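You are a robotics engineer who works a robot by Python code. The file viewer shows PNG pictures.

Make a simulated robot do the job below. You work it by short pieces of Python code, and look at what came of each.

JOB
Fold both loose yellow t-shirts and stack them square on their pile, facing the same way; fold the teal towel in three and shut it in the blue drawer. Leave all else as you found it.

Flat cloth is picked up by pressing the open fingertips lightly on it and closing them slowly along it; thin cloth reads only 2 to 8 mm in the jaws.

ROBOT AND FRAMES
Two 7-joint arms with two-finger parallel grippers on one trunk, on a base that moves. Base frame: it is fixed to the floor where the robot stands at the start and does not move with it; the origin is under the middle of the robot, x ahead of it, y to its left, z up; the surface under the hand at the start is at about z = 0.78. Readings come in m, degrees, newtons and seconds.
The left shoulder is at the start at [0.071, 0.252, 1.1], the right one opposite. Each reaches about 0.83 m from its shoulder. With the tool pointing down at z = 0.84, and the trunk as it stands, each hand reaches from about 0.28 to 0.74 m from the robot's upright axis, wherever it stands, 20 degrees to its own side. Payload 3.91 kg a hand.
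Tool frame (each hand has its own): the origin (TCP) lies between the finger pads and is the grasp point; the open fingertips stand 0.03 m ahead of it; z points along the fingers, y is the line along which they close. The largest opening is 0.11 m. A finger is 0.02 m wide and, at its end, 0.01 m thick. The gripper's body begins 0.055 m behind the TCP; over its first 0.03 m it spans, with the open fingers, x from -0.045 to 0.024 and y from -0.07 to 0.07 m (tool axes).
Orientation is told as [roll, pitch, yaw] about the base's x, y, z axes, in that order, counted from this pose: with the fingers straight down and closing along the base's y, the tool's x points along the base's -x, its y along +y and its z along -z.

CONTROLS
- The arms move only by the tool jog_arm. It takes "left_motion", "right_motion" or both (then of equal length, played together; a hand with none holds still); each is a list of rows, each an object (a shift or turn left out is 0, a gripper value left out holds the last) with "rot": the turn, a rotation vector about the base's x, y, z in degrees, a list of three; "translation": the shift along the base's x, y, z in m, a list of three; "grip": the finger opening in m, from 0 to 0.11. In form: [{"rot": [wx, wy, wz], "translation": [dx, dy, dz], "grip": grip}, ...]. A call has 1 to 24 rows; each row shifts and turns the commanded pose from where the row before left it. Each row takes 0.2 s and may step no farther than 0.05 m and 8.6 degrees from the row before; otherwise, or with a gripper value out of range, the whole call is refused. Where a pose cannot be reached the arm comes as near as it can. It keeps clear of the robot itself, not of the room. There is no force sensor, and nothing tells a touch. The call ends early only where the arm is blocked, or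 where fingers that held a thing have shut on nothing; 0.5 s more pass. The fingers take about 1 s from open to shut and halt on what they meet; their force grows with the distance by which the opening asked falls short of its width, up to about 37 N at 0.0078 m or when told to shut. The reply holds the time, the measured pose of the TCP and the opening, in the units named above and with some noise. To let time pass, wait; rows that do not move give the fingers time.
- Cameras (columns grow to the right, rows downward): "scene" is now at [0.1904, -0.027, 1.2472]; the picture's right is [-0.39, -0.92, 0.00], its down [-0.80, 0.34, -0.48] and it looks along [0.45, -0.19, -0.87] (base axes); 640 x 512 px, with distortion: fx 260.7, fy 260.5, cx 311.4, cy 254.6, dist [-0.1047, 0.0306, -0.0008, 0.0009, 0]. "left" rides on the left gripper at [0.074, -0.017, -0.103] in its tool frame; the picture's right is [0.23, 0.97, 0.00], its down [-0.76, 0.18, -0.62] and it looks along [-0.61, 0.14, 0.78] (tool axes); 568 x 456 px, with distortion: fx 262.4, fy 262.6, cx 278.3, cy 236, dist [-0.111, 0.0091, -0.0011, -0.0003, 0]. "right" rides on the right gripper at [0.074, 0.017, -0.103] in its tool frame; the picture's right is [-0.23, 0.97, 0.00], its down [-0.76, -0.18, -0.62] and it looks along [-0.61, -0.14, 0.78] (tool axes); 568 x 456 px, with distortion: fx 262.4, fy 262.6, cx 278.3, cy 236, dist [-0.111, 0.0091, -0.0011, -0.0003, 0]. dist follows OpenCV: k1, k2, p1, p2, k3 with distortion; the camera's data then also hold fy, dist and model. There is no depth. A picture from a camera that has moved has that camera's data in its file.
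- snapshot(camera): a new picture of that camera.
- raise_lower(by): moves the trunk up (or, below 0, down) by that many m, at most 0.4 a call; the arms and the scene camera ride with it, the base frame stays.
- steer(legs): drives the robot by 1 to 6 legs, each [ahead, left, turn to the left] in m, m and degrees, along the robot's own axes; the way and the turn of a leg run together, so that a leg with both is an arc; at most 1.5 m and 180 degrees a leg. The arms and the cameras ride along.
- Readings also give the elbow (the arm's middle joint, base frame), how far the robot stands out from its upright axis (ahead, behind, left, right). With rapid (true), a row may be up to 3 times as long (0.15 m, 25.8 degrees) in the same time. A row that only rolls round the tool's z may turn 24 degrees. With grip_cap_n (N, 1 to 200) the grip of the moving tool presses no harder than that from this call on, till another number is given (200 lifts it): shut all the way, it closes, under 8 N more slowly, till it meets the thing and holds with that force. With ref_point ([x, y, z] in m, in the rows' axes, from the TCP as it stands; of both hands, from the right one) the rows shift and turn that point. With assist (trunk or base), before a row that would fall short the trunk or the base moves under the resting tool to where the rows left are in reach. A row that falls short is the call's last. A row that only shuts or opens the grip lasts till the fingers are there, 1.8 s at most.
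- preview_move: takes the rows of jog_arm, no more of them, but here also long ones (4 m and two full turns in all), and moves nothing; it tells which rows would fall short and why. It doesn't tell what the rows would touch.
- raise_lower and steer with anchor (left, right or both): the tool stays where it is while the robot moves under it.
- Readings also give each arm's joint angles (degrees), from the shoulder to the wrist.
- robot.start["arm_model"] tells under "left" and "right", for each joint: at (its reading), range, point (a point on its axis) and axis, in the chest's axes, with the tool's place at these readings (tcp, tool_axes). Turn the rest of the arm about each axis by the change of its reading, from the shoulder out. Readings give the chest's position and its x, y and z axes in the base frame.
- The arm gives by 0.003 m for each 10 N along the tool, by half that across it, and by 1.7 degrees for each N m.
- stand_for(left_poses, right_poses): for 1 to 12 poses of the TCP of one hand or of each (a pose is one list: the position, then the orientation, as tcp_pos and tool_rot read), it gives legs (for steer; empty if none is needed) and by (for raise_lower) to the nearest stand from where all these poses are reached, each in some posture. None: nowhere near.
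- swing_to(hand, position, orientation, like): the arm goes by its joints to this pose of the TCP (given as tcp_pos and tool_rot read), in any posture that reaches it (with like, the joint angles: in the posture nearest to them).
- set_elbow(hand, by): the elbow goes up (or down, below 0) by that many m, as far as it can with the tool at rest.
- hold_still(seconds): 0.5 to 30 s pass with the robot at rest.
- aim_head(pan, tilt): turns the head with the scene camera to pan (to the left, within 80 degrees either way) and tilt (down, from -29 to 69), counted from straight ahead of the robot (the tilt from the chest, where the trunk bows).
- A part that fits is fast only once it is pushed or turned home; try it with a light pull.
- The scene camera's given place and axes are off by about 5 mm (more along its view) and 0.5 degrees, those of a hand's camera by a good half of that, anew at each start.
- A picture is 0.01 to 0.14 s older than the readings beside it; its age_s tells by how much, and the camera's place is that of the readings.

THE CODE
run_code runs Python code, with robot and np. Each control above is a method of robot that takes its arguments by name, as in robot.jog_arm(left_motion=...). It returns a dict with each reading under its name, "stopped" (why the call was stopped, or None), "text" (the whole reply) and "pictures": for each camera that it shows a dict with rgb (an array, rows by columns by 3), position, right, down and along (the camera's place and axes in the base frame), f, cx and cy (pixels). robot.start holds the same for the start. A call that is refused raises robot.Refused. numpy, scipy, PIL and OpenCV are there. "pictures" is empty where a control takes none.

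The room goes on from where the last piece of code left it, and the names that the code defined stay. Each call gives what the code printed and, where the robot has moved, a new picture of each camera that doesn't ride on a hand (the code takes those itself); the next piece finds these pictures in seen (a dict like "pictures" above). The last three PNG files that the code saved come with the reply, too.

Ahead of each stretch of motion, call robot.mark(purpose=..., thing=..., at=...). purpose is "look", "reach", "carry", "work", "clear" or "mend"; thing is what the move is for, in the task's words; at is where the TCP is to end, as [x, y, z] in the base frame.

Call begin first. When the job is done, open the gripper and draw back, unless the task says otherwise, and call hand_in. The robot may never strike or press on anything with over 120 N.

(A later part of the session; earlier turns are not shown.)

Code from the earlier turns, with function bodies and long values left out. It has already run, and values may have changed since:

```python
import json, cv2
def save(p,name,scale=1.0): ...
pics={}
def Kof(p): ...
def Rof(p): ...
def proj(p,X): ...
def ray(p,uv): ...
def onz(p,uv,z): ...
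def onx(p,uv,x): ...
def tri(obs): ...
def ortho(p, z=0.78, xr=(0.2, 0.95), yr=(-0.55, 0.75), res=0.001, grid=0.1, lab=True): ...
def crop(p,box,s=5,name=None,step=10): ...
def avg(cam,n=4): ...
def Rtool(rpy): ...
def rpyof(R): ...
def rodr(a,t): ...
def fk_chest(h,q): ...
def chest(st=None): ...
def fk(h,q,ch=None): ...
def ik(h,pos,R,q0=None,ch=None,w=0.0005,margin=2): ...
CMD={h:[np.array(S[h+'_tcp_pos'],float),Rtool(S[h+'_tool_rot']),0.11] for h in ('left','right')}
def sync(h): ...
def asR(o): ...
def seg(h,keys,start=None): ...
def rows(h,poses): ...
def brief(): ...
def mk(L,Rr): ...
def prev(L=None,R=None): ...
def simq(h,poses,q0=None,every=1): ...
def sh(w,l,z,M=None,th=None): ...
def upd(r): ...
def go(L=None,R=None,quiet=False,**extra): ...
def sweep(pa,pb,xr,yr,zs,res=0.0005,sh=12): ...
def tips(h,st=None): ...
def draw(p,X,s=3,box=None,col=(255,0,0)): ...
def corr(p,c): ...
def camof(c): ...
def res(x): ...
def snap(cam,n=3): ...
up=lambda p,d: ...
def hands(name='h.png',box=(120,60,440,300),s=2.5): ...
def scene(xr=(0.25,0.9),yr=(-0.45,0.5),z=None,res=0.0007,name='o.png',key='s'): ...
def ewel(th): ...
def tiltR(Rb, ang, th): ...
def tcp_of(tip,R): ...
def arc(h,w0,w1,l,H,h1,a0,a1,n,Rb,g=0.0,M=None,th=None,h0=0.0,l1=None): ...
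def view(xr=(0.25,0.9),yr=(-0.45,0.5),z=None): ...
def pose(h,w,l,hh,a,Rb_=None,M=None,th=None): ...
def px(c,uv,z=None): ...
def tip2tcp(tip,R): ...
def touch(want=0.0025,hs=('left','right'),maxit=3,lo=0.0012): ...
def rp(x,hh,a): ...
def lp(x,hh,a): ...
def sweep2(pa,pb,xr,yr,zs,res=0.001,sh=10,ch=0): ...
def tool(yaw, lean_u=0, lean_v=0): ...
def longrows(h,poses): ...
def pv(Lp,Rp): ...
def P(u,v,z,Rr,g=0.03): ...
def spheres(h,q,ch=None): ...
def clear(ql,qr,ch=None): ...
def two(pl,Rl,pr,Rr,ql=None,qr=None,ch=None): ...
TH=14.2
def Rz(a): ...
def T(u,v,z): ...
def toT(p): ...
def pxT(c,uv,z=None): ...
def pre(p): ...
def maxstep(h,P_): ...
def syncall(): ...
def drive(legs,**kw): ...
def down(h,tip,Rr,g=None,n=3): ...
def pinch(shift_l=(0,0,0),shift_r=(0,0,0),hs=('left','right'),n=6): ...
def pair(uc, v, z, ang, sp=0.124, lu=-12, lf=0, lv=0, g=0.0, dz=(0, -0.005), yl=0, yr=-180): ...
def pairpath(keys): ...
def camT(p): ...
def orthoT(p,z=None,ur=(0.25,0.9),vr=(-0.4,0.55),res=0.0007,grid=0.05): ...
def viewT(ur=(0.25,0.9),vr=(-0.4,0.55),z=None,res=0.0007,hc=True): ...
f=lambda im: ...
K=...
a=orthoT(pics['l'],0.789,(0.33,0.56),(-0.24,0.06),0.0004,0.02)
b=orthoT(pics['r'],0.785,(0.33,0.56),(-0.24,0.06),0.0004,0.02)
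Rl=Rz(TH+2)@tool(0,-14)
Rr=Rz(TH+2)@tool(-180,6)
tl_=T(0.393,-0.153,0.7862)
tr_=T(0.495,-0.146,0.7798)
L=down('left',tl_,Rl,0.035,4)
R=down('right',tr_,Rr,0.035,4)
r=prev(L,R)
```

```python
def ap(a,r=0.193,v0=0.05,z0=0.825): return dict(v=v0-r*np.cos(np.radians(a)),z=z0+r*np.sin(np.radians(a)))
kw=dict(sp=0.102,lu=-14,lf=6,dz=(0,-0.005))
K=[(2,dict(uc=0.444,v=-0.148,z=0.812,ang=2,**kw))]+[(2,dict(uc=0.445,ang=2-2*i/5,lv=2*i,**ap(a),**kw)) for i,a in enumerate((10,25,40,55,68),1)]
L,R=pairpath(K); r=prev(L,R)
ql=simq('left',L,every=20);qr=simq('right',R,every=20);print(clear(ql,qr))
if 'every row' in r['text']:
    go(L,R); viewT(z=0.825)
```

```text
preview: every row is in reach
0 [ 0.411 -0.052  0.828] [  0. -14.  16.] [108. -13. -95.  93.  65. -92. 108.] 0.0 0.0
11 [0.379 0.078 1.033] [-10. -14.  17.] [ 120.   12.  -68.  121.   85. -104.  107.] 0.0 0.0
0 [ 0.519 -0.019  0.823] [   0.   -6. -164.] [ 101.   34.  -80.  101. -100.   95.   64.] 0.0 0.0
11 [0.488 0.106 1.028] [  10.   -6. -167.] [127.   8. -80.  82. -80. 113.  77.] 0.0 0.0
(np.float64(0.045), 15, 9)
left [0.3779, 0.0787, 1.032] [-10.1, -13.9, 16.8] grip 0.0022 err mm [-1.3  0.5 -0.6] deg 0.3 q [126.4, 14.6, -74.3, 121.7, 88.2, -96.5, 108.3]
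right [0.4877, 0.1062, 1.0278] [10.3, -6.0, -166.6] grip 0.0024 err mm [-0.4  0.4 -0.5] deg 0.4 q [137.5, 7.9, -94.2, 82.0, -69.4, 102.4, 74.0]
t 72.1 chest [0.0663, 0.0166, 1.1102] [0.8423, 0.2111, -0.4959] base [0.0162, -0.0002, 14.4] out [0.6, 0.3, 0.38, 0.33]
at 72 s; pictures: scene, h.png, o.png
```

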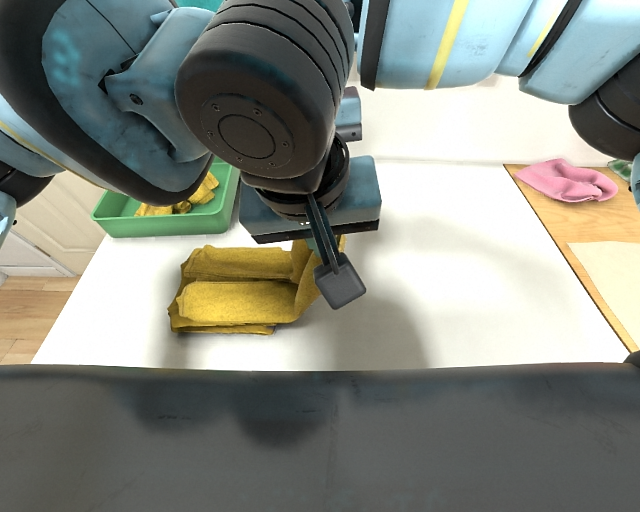

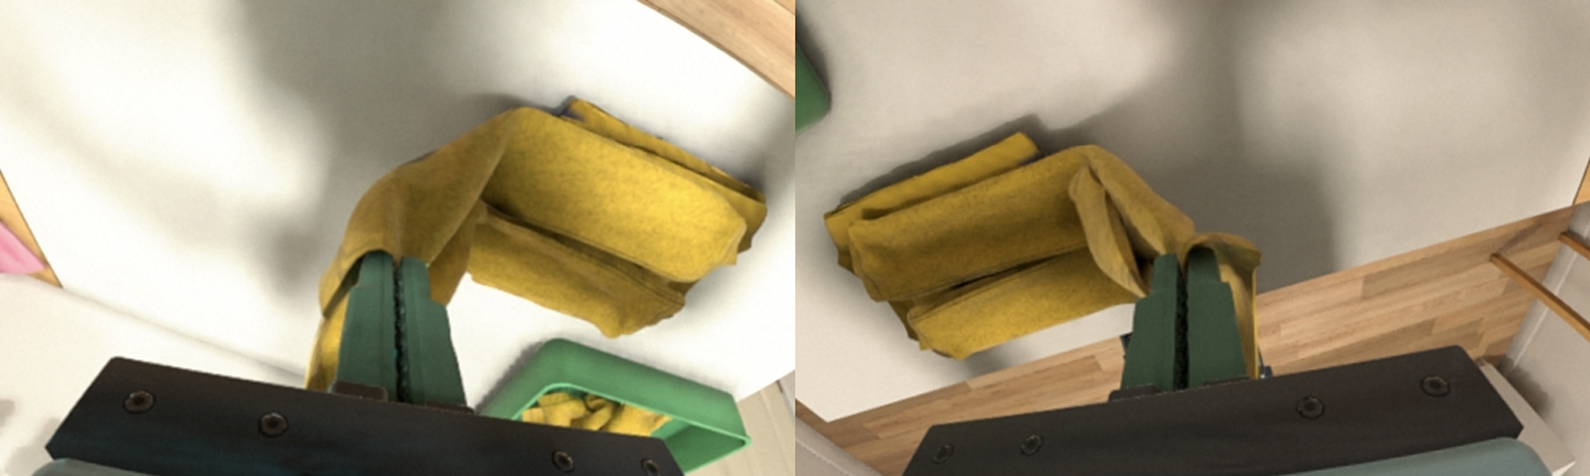

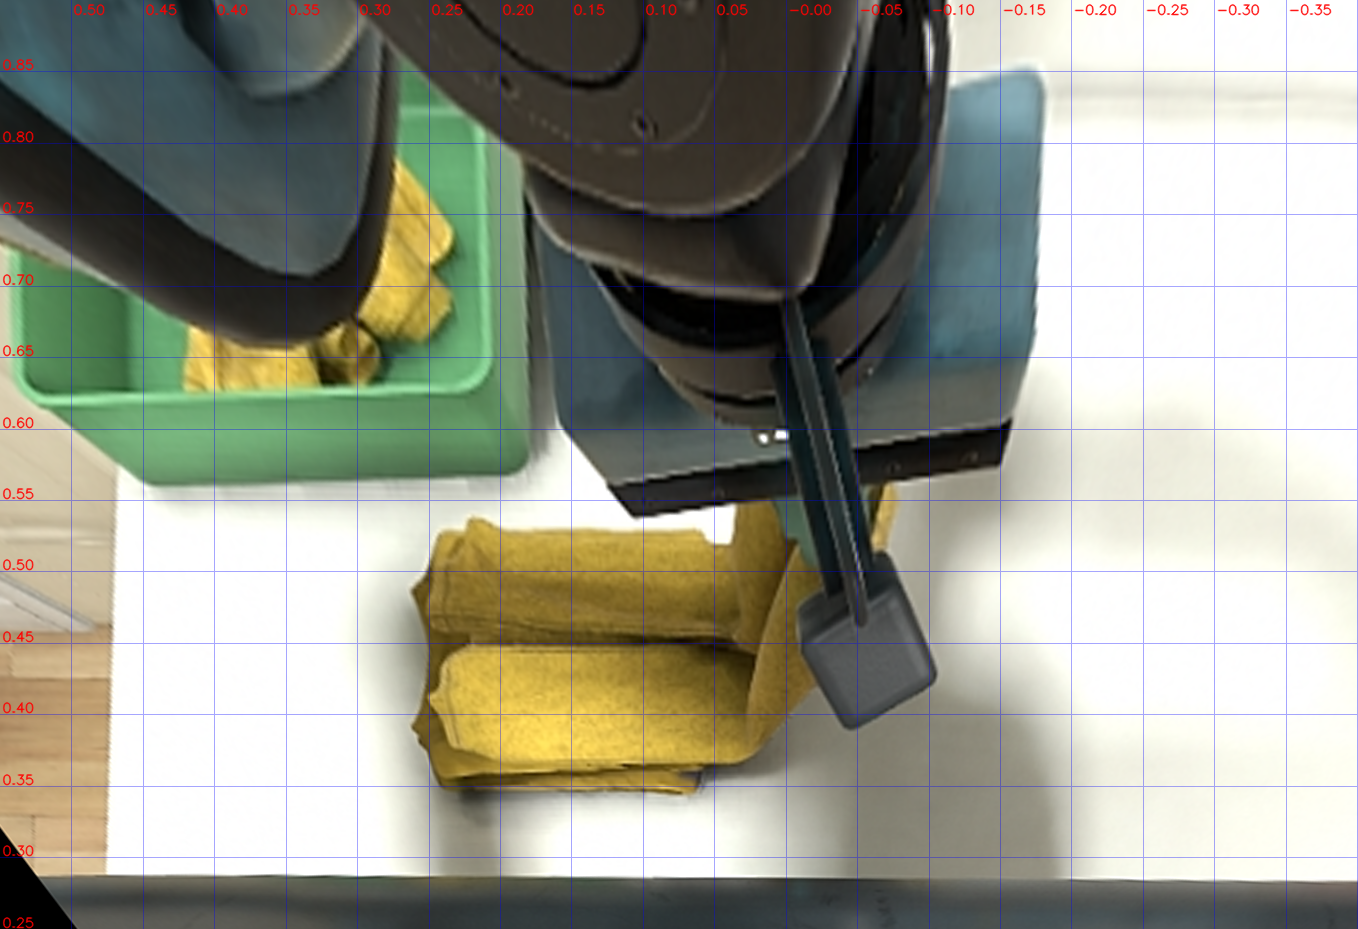

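```python
drive([[0,0.135,0]])
c=(toT(CMD['left'][0]+0.03*CMD['left'][1][:,2])+toT(CMD['right'][0]+0.03*CMD['right'][1][:,2]))/2; print(c)
K=[(2,dict(uc=0.447,ang=0,lv=13,**ap(122,0.19),**kw)),(2,dict(uc=0.447,ang=0,lv=17,**ap(137,0.188),**kw)),(2,dict(uc=0.447,ang=0,lv=20,**ap(152,0.183),**kw)),(2,dict(uc=0.447,ang=0,lv=22,v=0.218,z=0.868,**kw))]
L,R=pairpath(K); r=prev(L,R)
if 'every row' in r['text']:
    go(L,R); viewT(z=0.83,ur=(0.28,0.68),vr=(-0.1,0.45),res=0.0005)
```

```text
left [0.3462, 0.2081, 1.0322] [-10.1, -13.9, 16.6] grip 0.0022 err mm [0. 0. 0.] deg 0.0 q [126.4, 14.5, -74.2, 121.6, 88.2, -96.6, 108.3]
right [0.4552, 0.2359, 1.0278] [10.3, -6.0, -166.7] grip 0.0024 err mm [0. 0. 0.] deg 0.0 q [137.5, 7.9, -94.1, 82.0, -69.4, 102.4, 74.1]
t 74.8 chest [0.0343, 0.1473, 1.1097] [0.8425, 0.2091, -0.4965] base [-0.0205, 0.1335, 14.1] out [0.6, 0.3, 0.38, 0.33]
[0.44498502 0.11178509 1.00098747]
preview: right hand would fall short: row 5, 7, 8 (row 5: the arm would meet the robot's body; short by 0.005 m and 0.0 degrees; no clear posture reaches the last pose from here; it does with the base 0.0 m ahead and 0.1 to the left; it does with the tool turned by [15.0, 3.0, -1.0] degrees about the base axes; with assist the robot looks for a place from which the rows are in reach)
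at 75 s; pictures: scene
```

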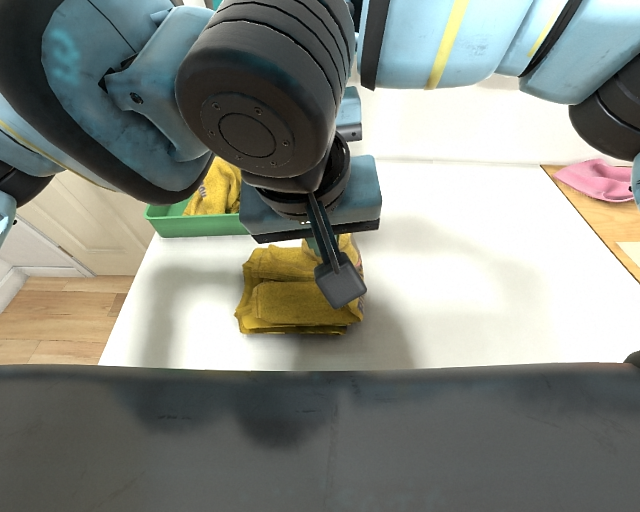

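```python
L,R=pairpath(K[:2]); go(L,R,quiet=True)
drive([[0,0.125,0]],anchor='both')
K2=[(2,dict(uc=0.447,ang=0,lv=22,**ap(152,0.183),**kw)),(3,dict(uc=0.447,ang=0,lv=28,v=0.218,z=0.868,**kw))]
L,R=pairpath(K2); r=prev(L,R)
if 'every row' in r['text']:
    go(L,R); viewT(z=0.83,ur=(0.28,0.68),vr=(-0.1,0.45),res=0.0005)
```

```text
left [0.3292, 0.2829, 0.9812] [-17.6, -13.4, 18.2] grip 0.0022 err mm [0. 0. 0.] deg 0.0 q [118.1, 10.7, -77.9, 120.9, 75.5, -89.9, 110.9]
right [0.4388, 0.3097, 0.9767] [16.9, -5.7, -167.6] grip 0.0024 err mm [0. 0. 0.] deg 0.0 q [134.5, 12.2, -99.5, 88.2, -74.2, 102.1, 74.6]
t 80.2 chest [0.0045, 0.2668, 1.1101] [0.8433, 0.2062, -0.4962] base [-0.049, 0.2545, 13.8] out [0.6, 0.3, 0.36, 0.36]
preview: every row is in reach
left [0.3191, 0.3196, 0.894] [-28.9, -12.3, 20.7] grip 0.0022 err mm [-0.9 -0.3  0.3] deg 0.3 q [104.2, 25.1, -84.5, 131.3, 57.2, -75.4, 109.7]
right [0.4293, 0.3473, 0.8891] [27.9, -5.3, -168.7] grip 0.0024 err mm [ 0.4 -0.6 -0.2] deg 0.2 q [126.9, -1.5, -107.5, 76.6, -79.7, 103.0, 76.6]
t 81.6 chest [0.0046, 0.2664, 1.1097] [0.8431, 0.2064, -0.4966] base [-0.0489, 0.2543, 13.8] out [0.6, 0.3, 0.43, 0.31]
at 82 s; pictures: scene, h.png, o.png
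```

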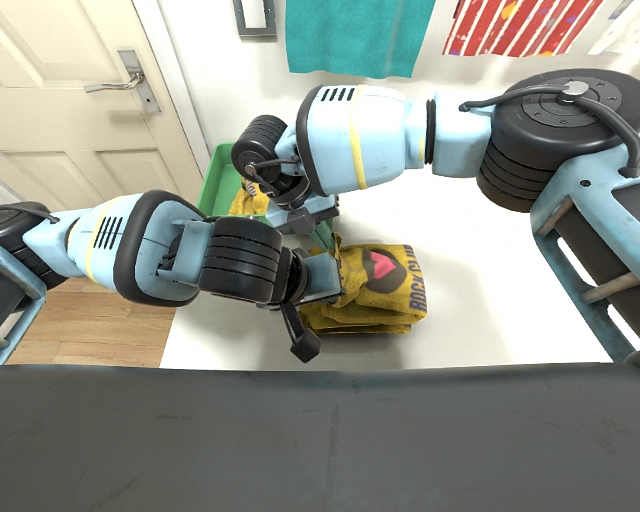

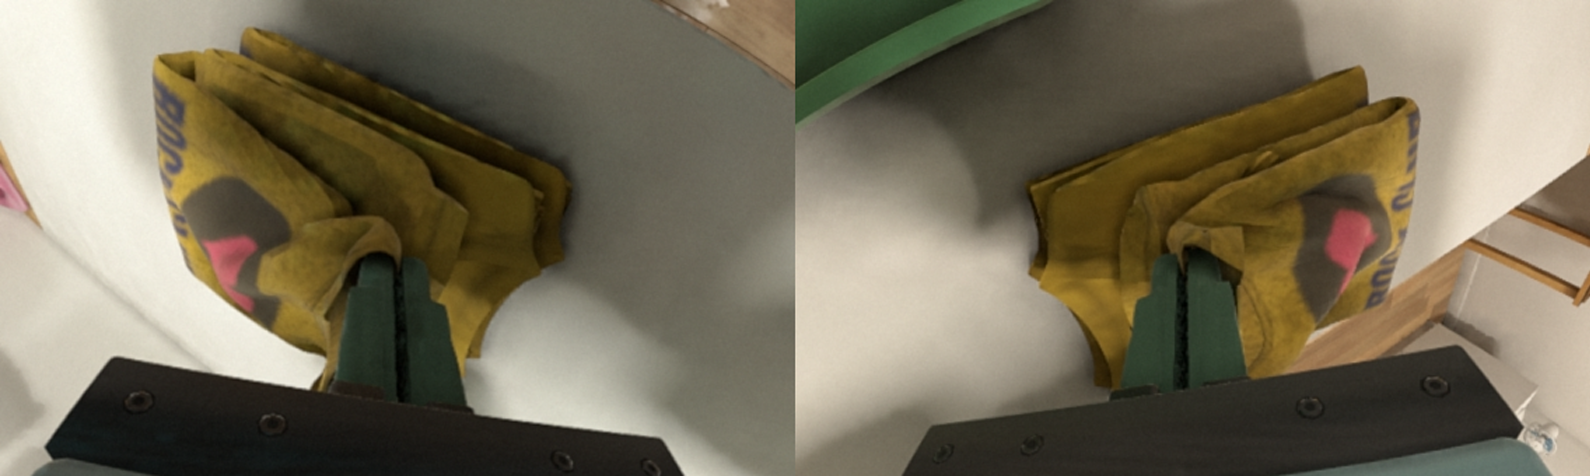

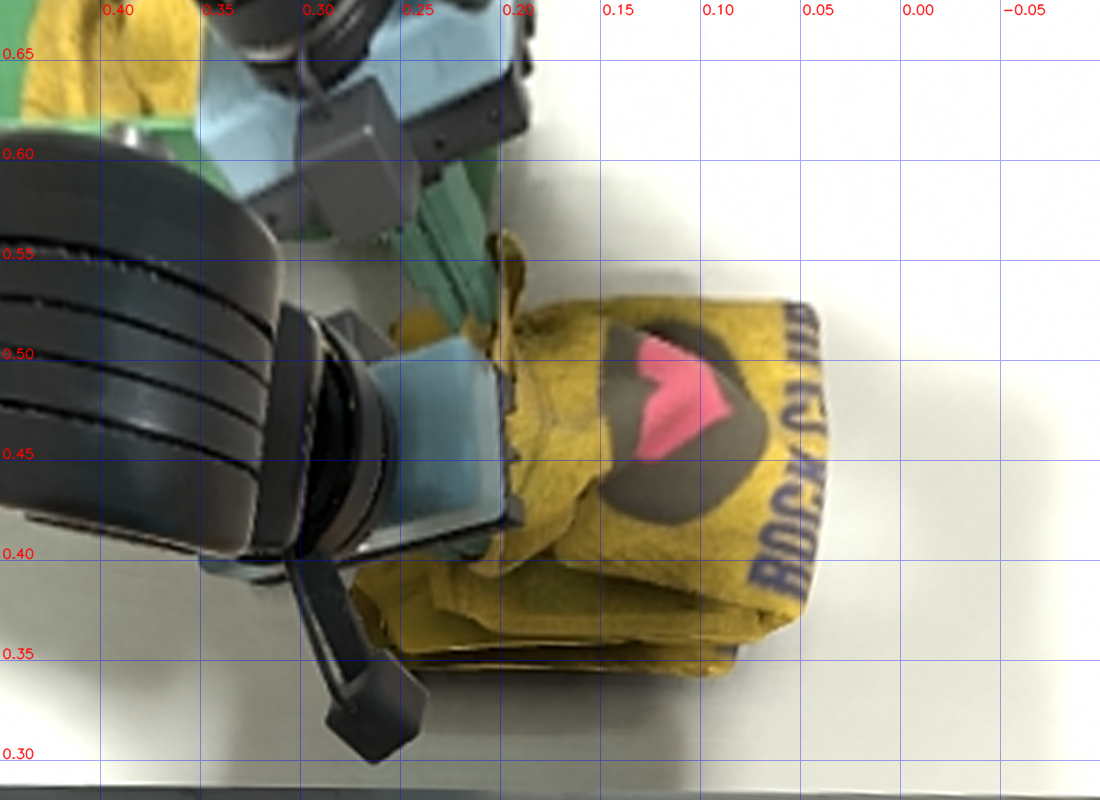

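```python
K2=[(3,dict(uc=0.444,ang=0,lv=30,v=0.247,z=0.862,**kw))]
L,R=pairpath(K2); r=prev(L,R)
if 'every row' in r['text']:
    go(L,R); viewT(z=0.835,ur=(0.28,0.68),vr=(-0.1,0.45),res=0.0005)
    save(np.hstack([f(pics['l']['rgb'][20:300,90:400]),f(pics['r']['rgb'][20:300,150:460])]),'h.png',2.5)
```

```text
preview: every row is in reach
left [0.3096, 0.3474, 0.8878] [-30.5, -12.1, 21.1] grip 0.0022 err mm [-0.2 -0.8  0.6] deg 0.3 q [102.2, 31.9, -84.6, 135.3, 56.0, -72.3, 107.7]
right [0.4188, 0.3753, 0.8836] [29.9, -5.2, -168.9] grip 0.0024 err mm [ 0.1 -0.8  0.8] deg 0.3 q [127.8, -8.7, -111.6, 69.7, -76.0, 102.1, 75.7]
t 86.7 chest [0.0047, 0.2659, 1.1104] [0.8436, 0.2066, -0.4957] base [-0.0489, 0.2543, 13.8] out [0.6, 0.3, 0.47, 0.32]
at 87 s; pictures: scene, o.png, h.png
```

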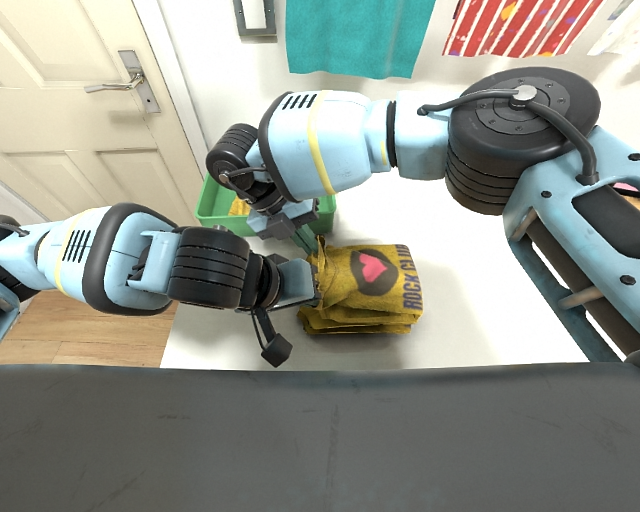

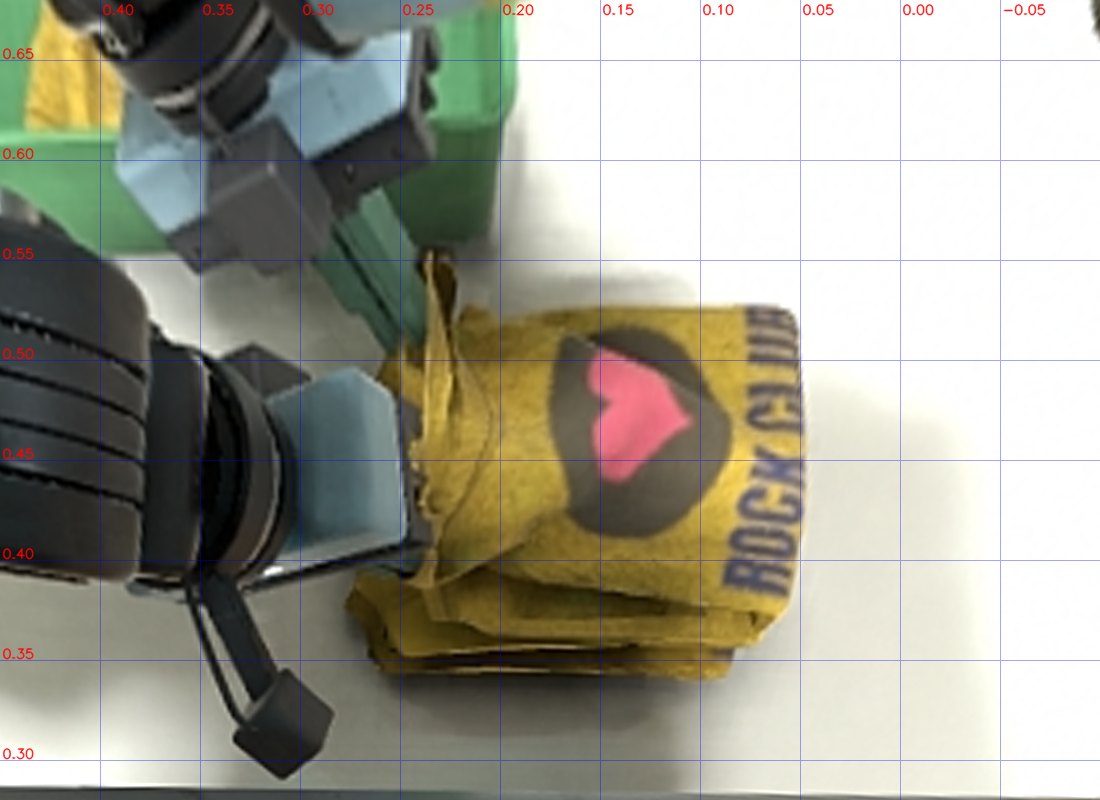

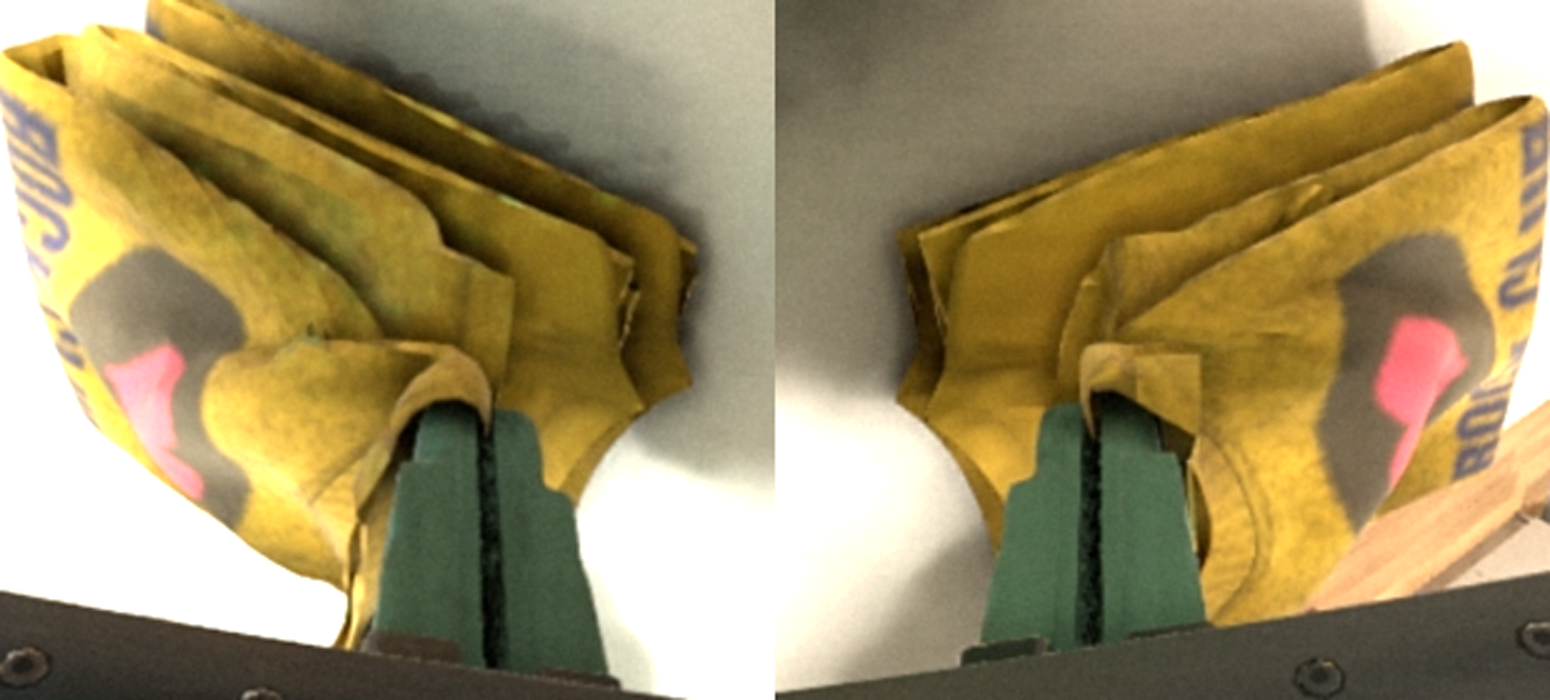

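```python
robot.mark(purpose="clear",thing="the folded yellow t-shirt on the pile",at=list(T(0.39,0.29,0.92)))
K2=[(2,dict(uc=0.44,ang=0,lv=30,v=0.245,z=0.846,**kw)),(2,dict(uc=0.44,ang=0,lv=28,v=0.251,z=0.847,g=0.018,**kw)),(2,dict(uc=0.44,ang=0,lv=26,v=0.256,z=0.848,g=0.022,**kw)),(4,dict(uc=0.44,ang=0,lv=16,v=0.292,z=0.855,g=0.022,**kw)),(4,dict(uc=0.44,ang=0,lv=2,v=0.305,z=0.905,g=0.034,**kw))]
L,R=pairpath(K2); r=prev(L,R)
if 'every row' in r['text']:
    go(L,R); viewT(z=0.835,ur=(0.28,0.68),vr=(-0.1,0.45),res=0.0005)
```

```text
preview: every row is in reach
left [0.2949, 0.3897, 0.9344] [-2.2, -14.0, 14.6] grip 0.0336 err mm [-0.1 -0.6  0.3] deg 0.2 q [117.0, 23.5, -83.9, 132.1, 77.5, -97.7, 107.5]
right [0.4041, 0.4172, 0.9294] [1.8, -6.0, -166.1] grip 0.0343 err mm [ 0.1 -0.7 -0.4] deg 0.2 q [128.6, 2.0, -98.4, 80.5, -74.4, 86.7, 76.6]
t 90.3 chest [0.0047, 0.2661, 1.1104] [0.8436, 0.2066, -0.4957] base [-0.0489, 0.2543, 13.8] out [0.59, 0.3, 0.42, 0.31]
at 90 s; pictures: scene, h.png, o.png
```

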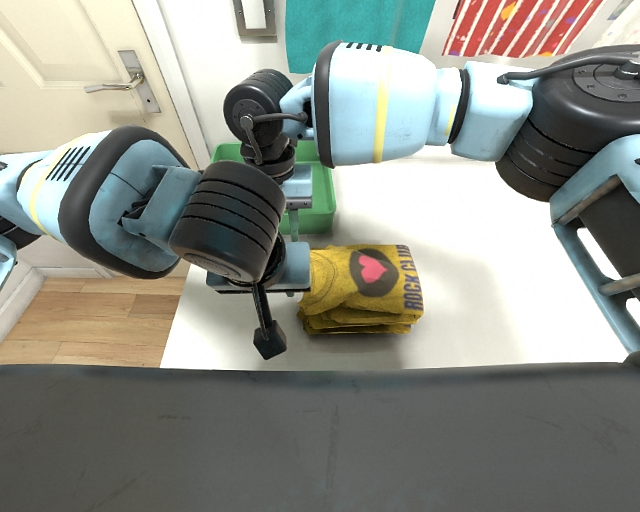

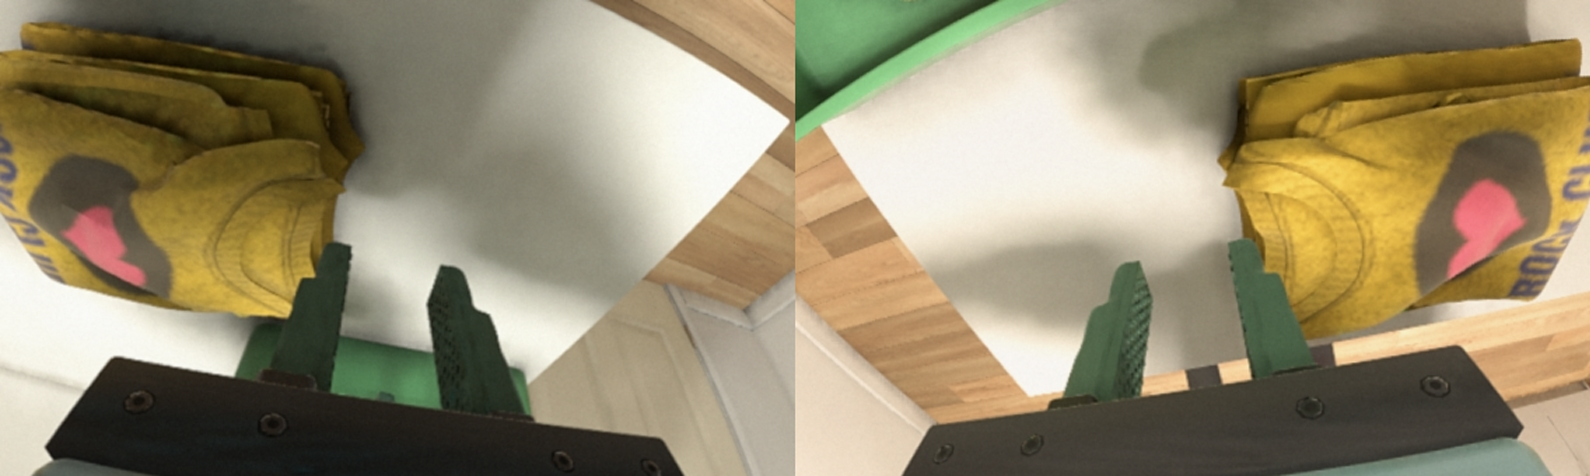

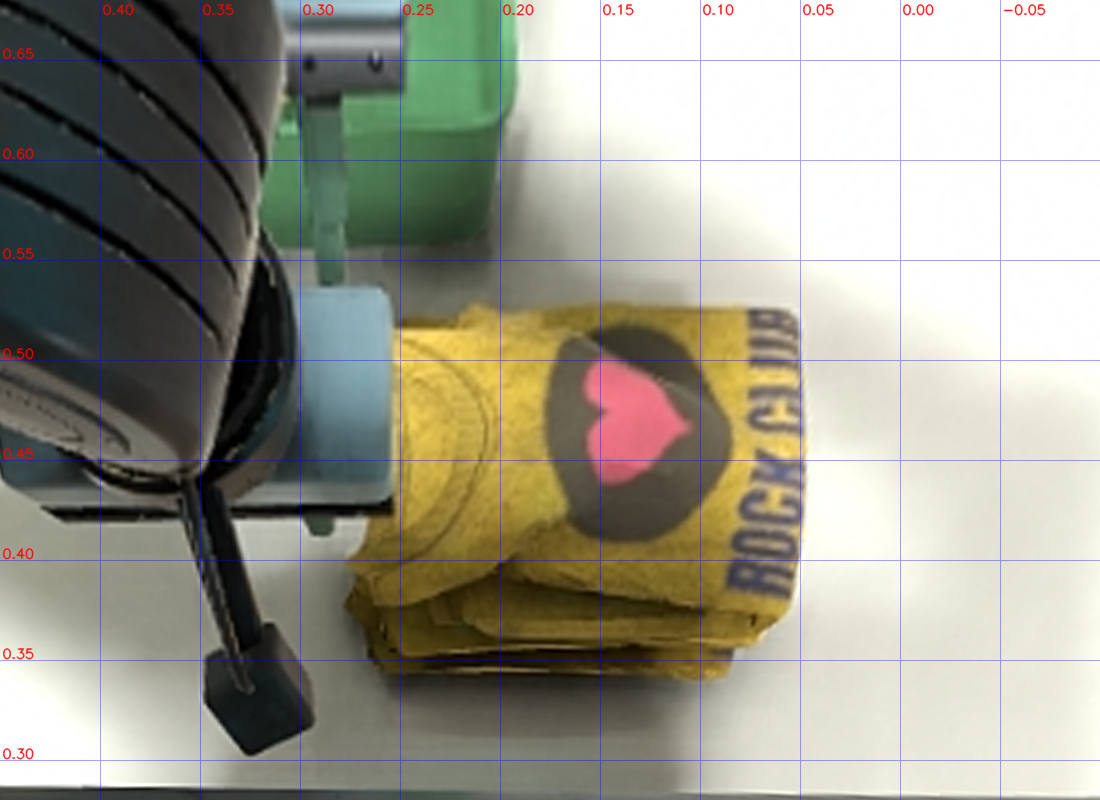

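```python
pics['st1_l']=pics['l'];pics['st1_r']=pics['r'];pics['st1_s']=pics['s']
def triT(obs):
    X,e=tri([(pics[c],uv) for c,uv in obs]); return toT(X).round(3),e
print('towel BL',triT([('ac',(280,140)),('pile2',(219,73)),('s',(289,72)),('s1c',(53,97))]))
print('towel BR',triT([('ac',(379,155.5)),('pile2',(343,75.5)),('s1c',(187,84))]))
print('basket FL',triT([('ac',(241,188)),('pile2',(173,145)),('s',(219,145))]))
print('basket FR',triT([('ac',(324,200)),('pile2',(278,141)),('s1c',(158,157))]))
print('heart tip',triT([('l',(78/1.4,208/1.4)),('r',((1524-795)/1.4,217/1.4)),('s',(387,267))]))
save(np.hstack([crop(pics['ac'],(240,0,440,180),4),crop(pics['pile2'],(180,0,380,180),4)]),'c1.png')
for z in (0.835,0.845,0.855):
    ims=[orthoT(pics[k],z,(0.33,0.56),(0.02,0.3),0.0007) for k in ('l','r','s')]
    globals()['row%d'%round(z*1000)]=np.hstack(ims)
save(np.vstack([row835,row845,row855]),'o.png')
```

```text
towel BL (array([0.775, 0.29 , 1.067]), [array([ 0.1, -0.3]), array([ 1.3, -0.1]), array([-0.6, -0.1]), array([-0.7,  0.7])])
towel BR (array([0.778, 0.05 , 1.058]), [array([0.4, 0.5]), array([-0.1, -0.3]), array([-0.4, -0.2])])
basket FL (array([0.87 , 0.504, 0.855]), [array([-0.1, -0.4]), array([0.3, 0.8]), array([-0.1, -0.3])])
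basket FR (array([0.875, 0.205, 0.858]), [array([0.3, 0.9]), array([-0.2, -0.8]), array([-0.4, -0.1])])
heart tip (array([0.45 , 0.112, 0.852]), [array([-2.2, 10.3]), array([-0.7, -2.6]), array([-0.1,  5.1])])
at 90 s; pictures: c1.png, o.png
```

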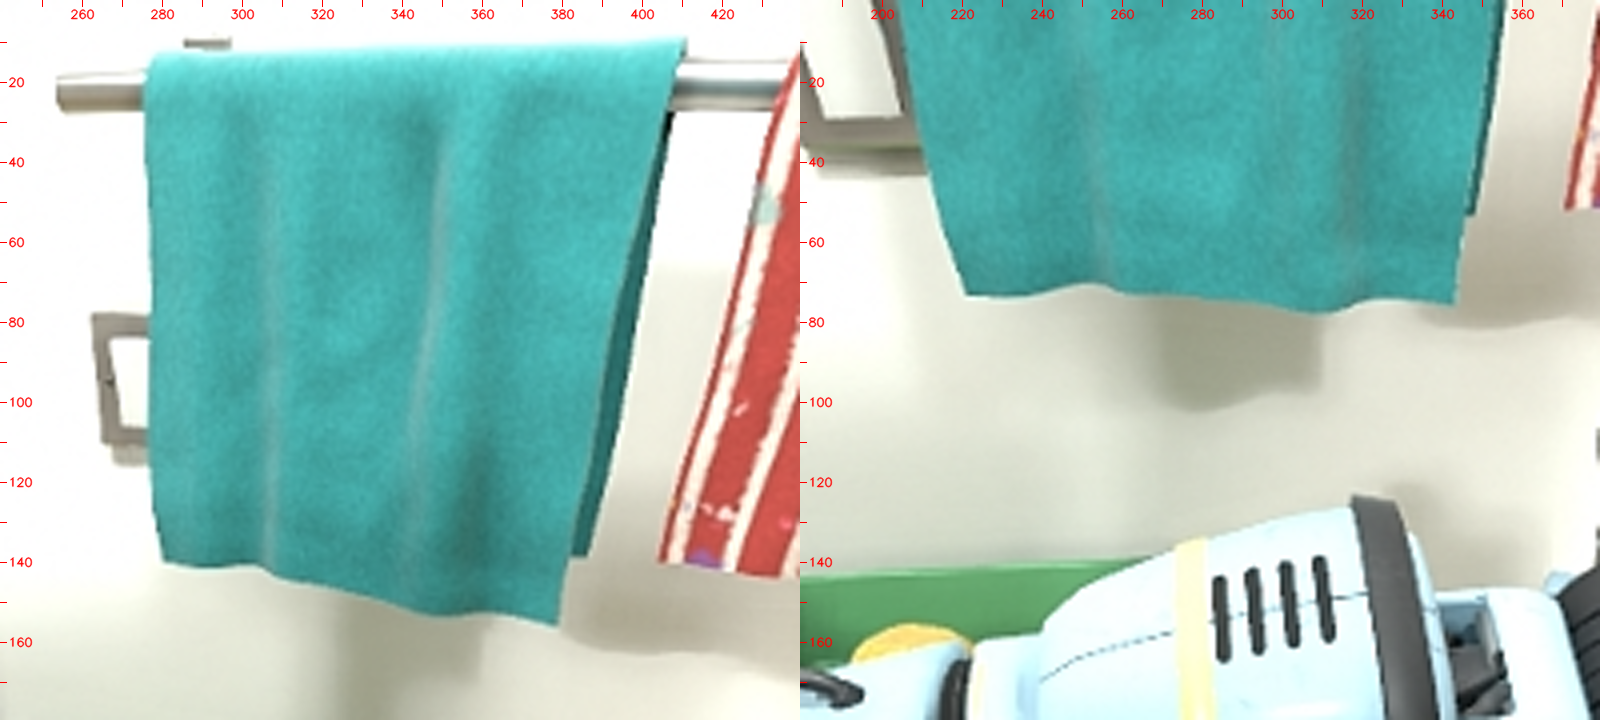

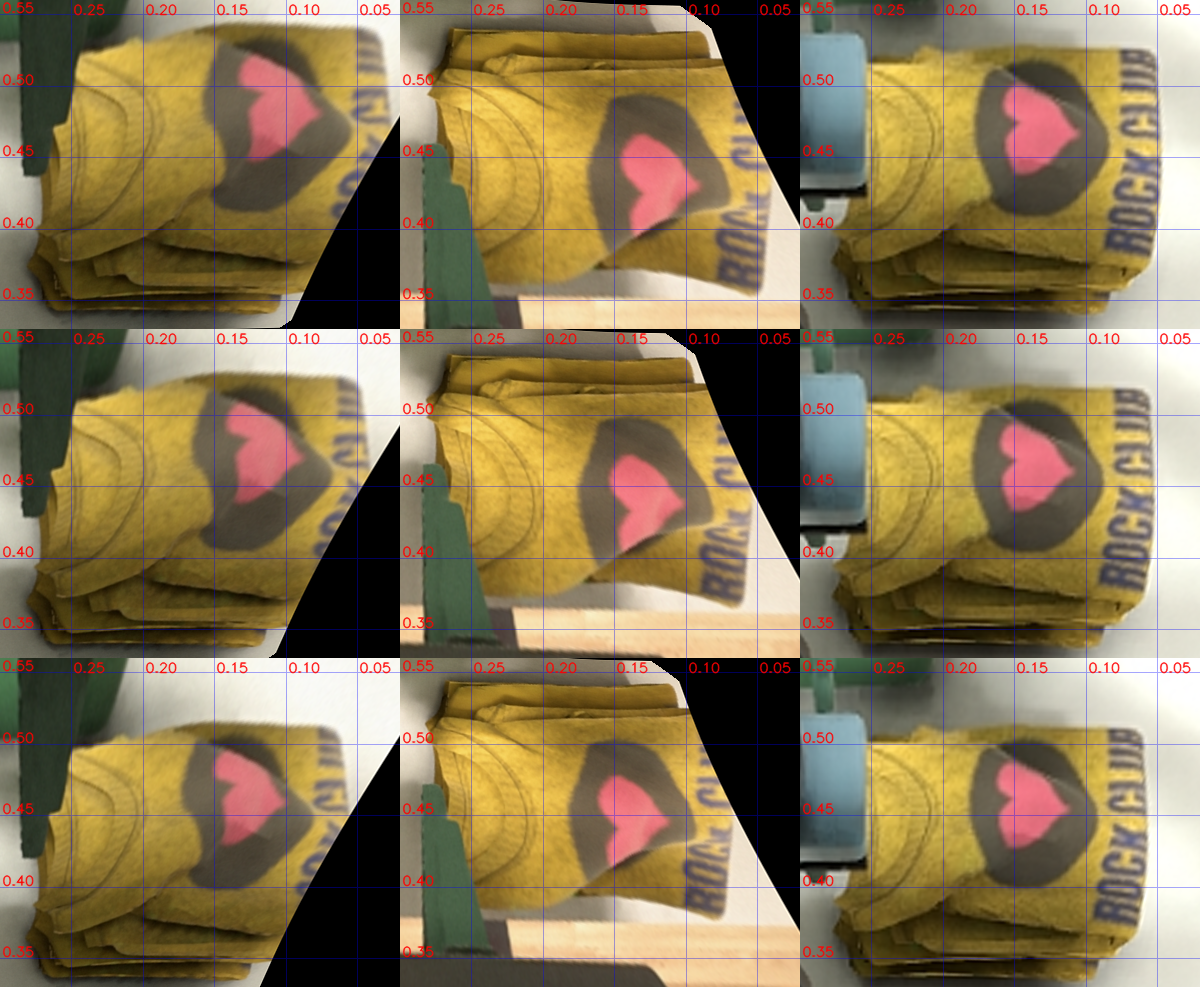

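```python
def TP(u,v,z,yaw,lu=0,lv=0):
    Rr=Rz(TH)@tool(yaw,lu,lv); return T(u,v,z),Rr
L=seg('left',[(4,*TP(0.40,0.345,0.97,0,-12),None),(4,*TP(0.52,0.38,1.02,0,-6),None),(4,*TP(0.65,0.36,1.04,0,0),0.06)])
R=seg('right',[(4,*TP(0.50,0.17,0.955,-172,3),None),(8,*TP(0.46,-0.02,0.96,-125,0),0.06)])
r=prev(L,R);print(maxstep('left',L),maxstep('right',R))
if 'every row' in r['text']:
    robot.mark(purpose="reach",thing="the crumpled yellow t-shirt in the basket",at=list(L[-1][0]))
    go(L,R)
    pics['bk_l']=snap('left',5);pics['bk_s']=snap('scene',5)
    save(pics['bk_l'],'h.png',2.2); crop(pics['bk_s'],(180,120,360,250),7,'c1.png')
```

```text
preview: every row is in reach
(np.float64(0.034), np.float64(1.5)) (np.float64(0.035), np.float64(5.9))
left [0.5414, 0.5085, 1.0401] [-0.3, 0.2, 14.1] grip 0.0595 err mm [-0.4  0.   0.1] deg 0.4 q [127.5, 12.0, -78.0, 55.4, 88.8, -105.4, 44.4]
right [0.4513, 0.0923, 0.9594] [0.0, -0.1, -110.7] grip 0.0602 err mm [ 0.4 -1.2 -0.6] deg 0.1 q [133.3, 59.2, -96.9, 118.6, -81.7, 90.9, 3.5]
t 93.2 chest [0.005, 0.2662, 1.1086] [0.8424, 0.2064, -0.4977] base [-0.0489, 0.2543, 13.8] out [0.69, 0.3, 0.37, 0.59]
at 93 s; pictures: scene, h.png, c1.png
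```

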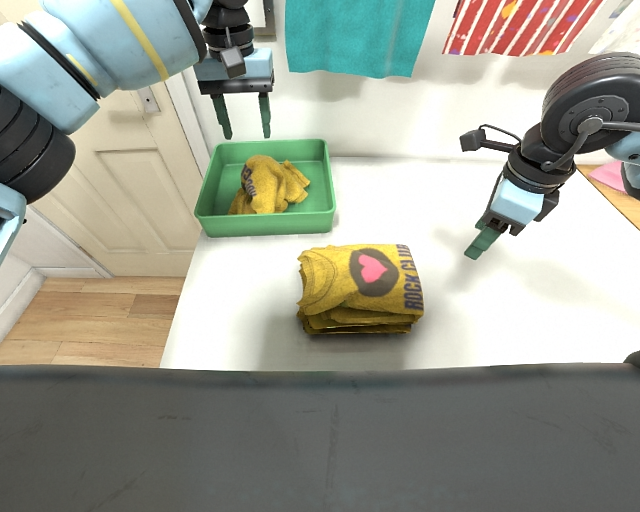

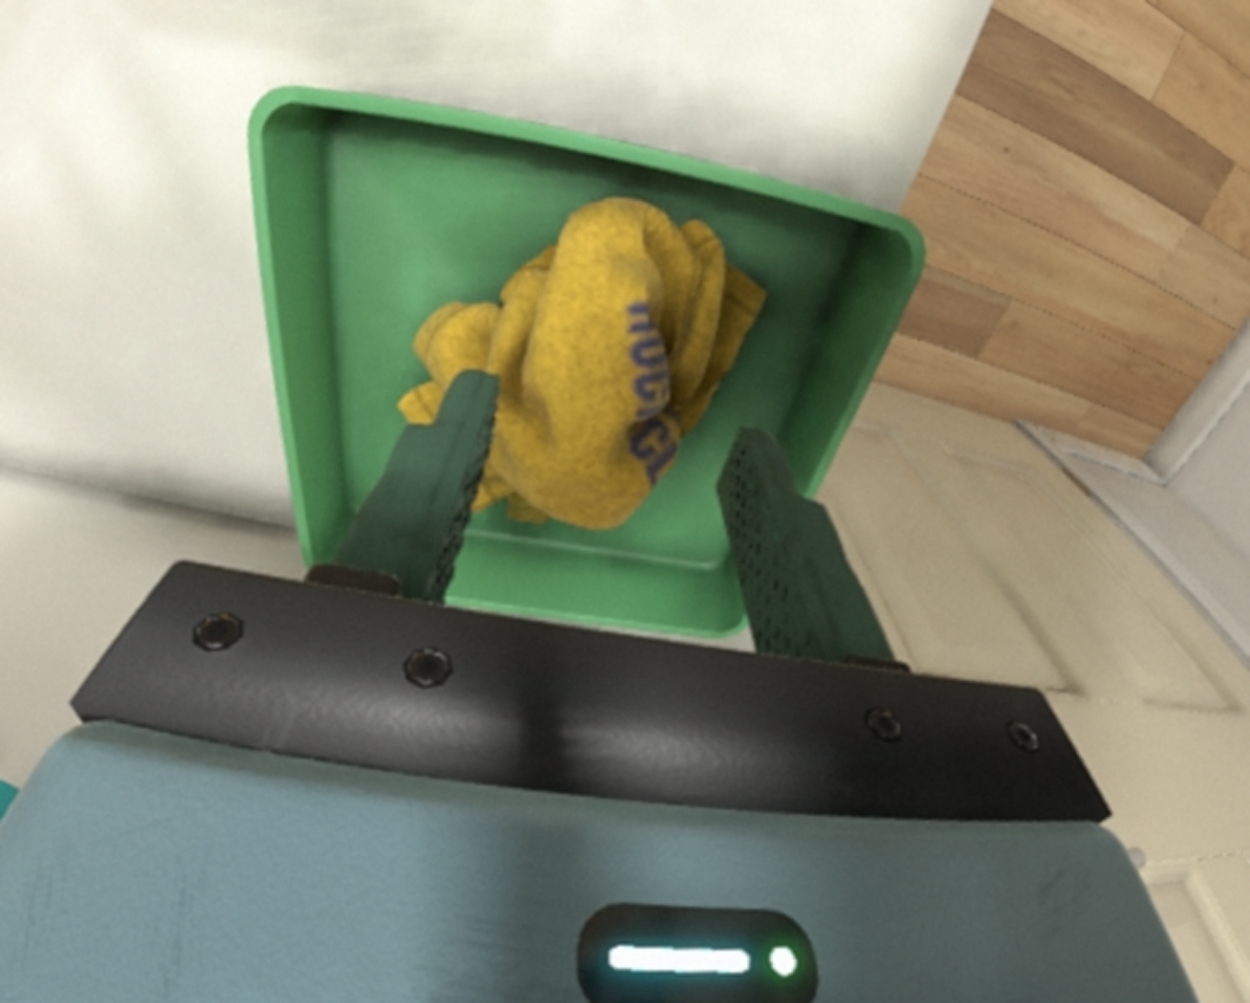

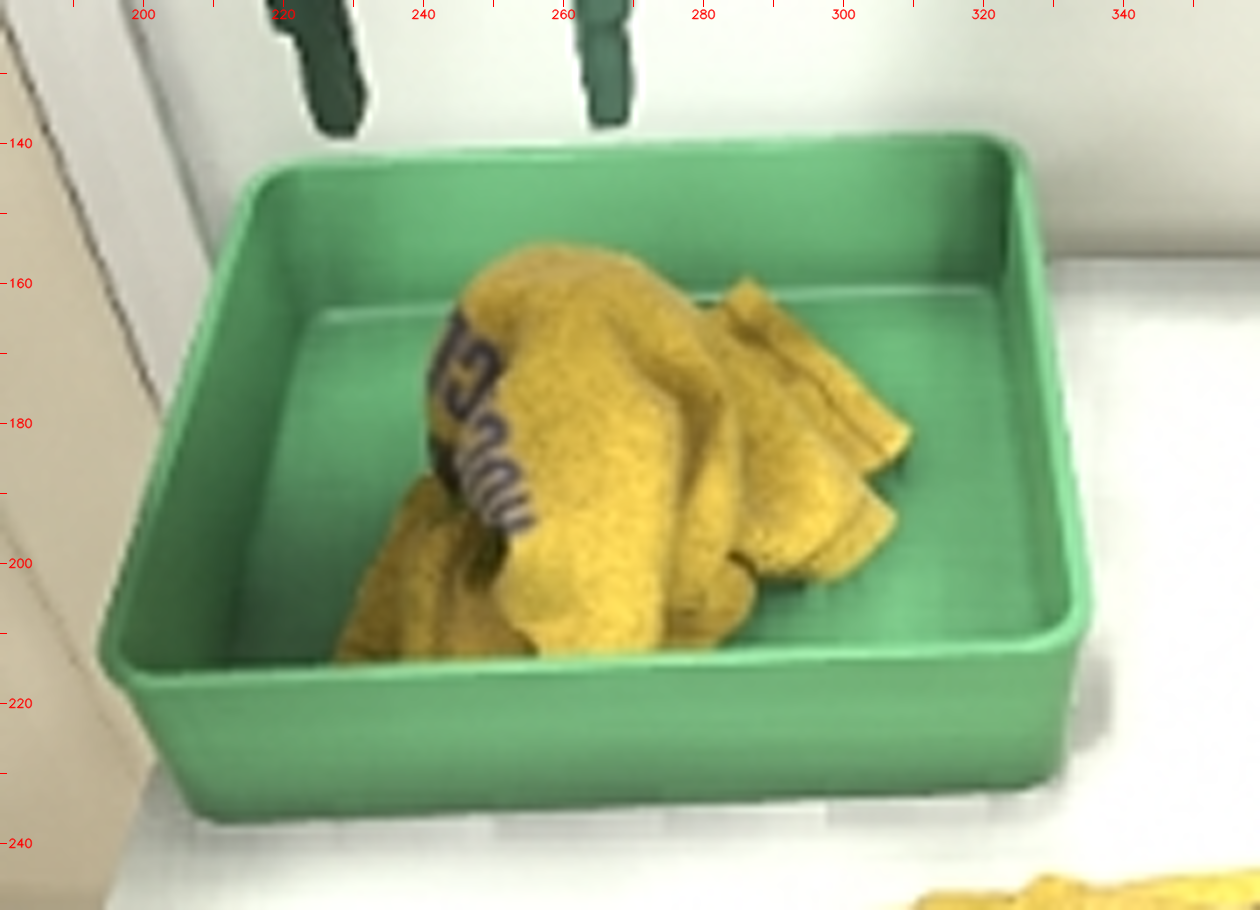

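```python
def enh(im,g=1.0):
    im=im.astype(np.float32); b=cv2.GaussianBlur(im,(0,0),4); return np.clip((im+1.2*(im-b))*g,0,255)
a=orthoT(pics['bk_l'],0.795,(0.58,0.88),(0.2,0.5),0.0004,0.05);b=orthoT(pics['bk_s'],0.795,(0.58,0.88),(0.2,0.5),0.0004,0.05)
save(np.hstack([enh(a,1.3),enh(b)]),'o.png')
a=orthoT(pics['ac'],0.795,(0.58,0.88),(0.2,0.5),0.0004,0.05);b=orthoT(pics['pile1'],0.795,(0.58,0.88),(0.2,0.5),0.0004,0.05)
save(np.hstack([enh(a),enh(b)]),'o2.png')
print(triT([('bk_l',(397/2.2,406/2.2)),('bk_s',(309.7,181.3))]))
print(triT([('bk_l',(767/2.2,293/2.2)),('bk_s',(227,215))]))
```

```text
(array([0.777, 0.246, 0.796]), [array([ 3.2, -1.3]), array([ 1.5, -1.1])])
(array([0.657, 0.456, 0.79 ]), [array([0.6, 0.1]), array([0.3, 0. ])])
at 93 s; pictures: o.png, o2.png
```

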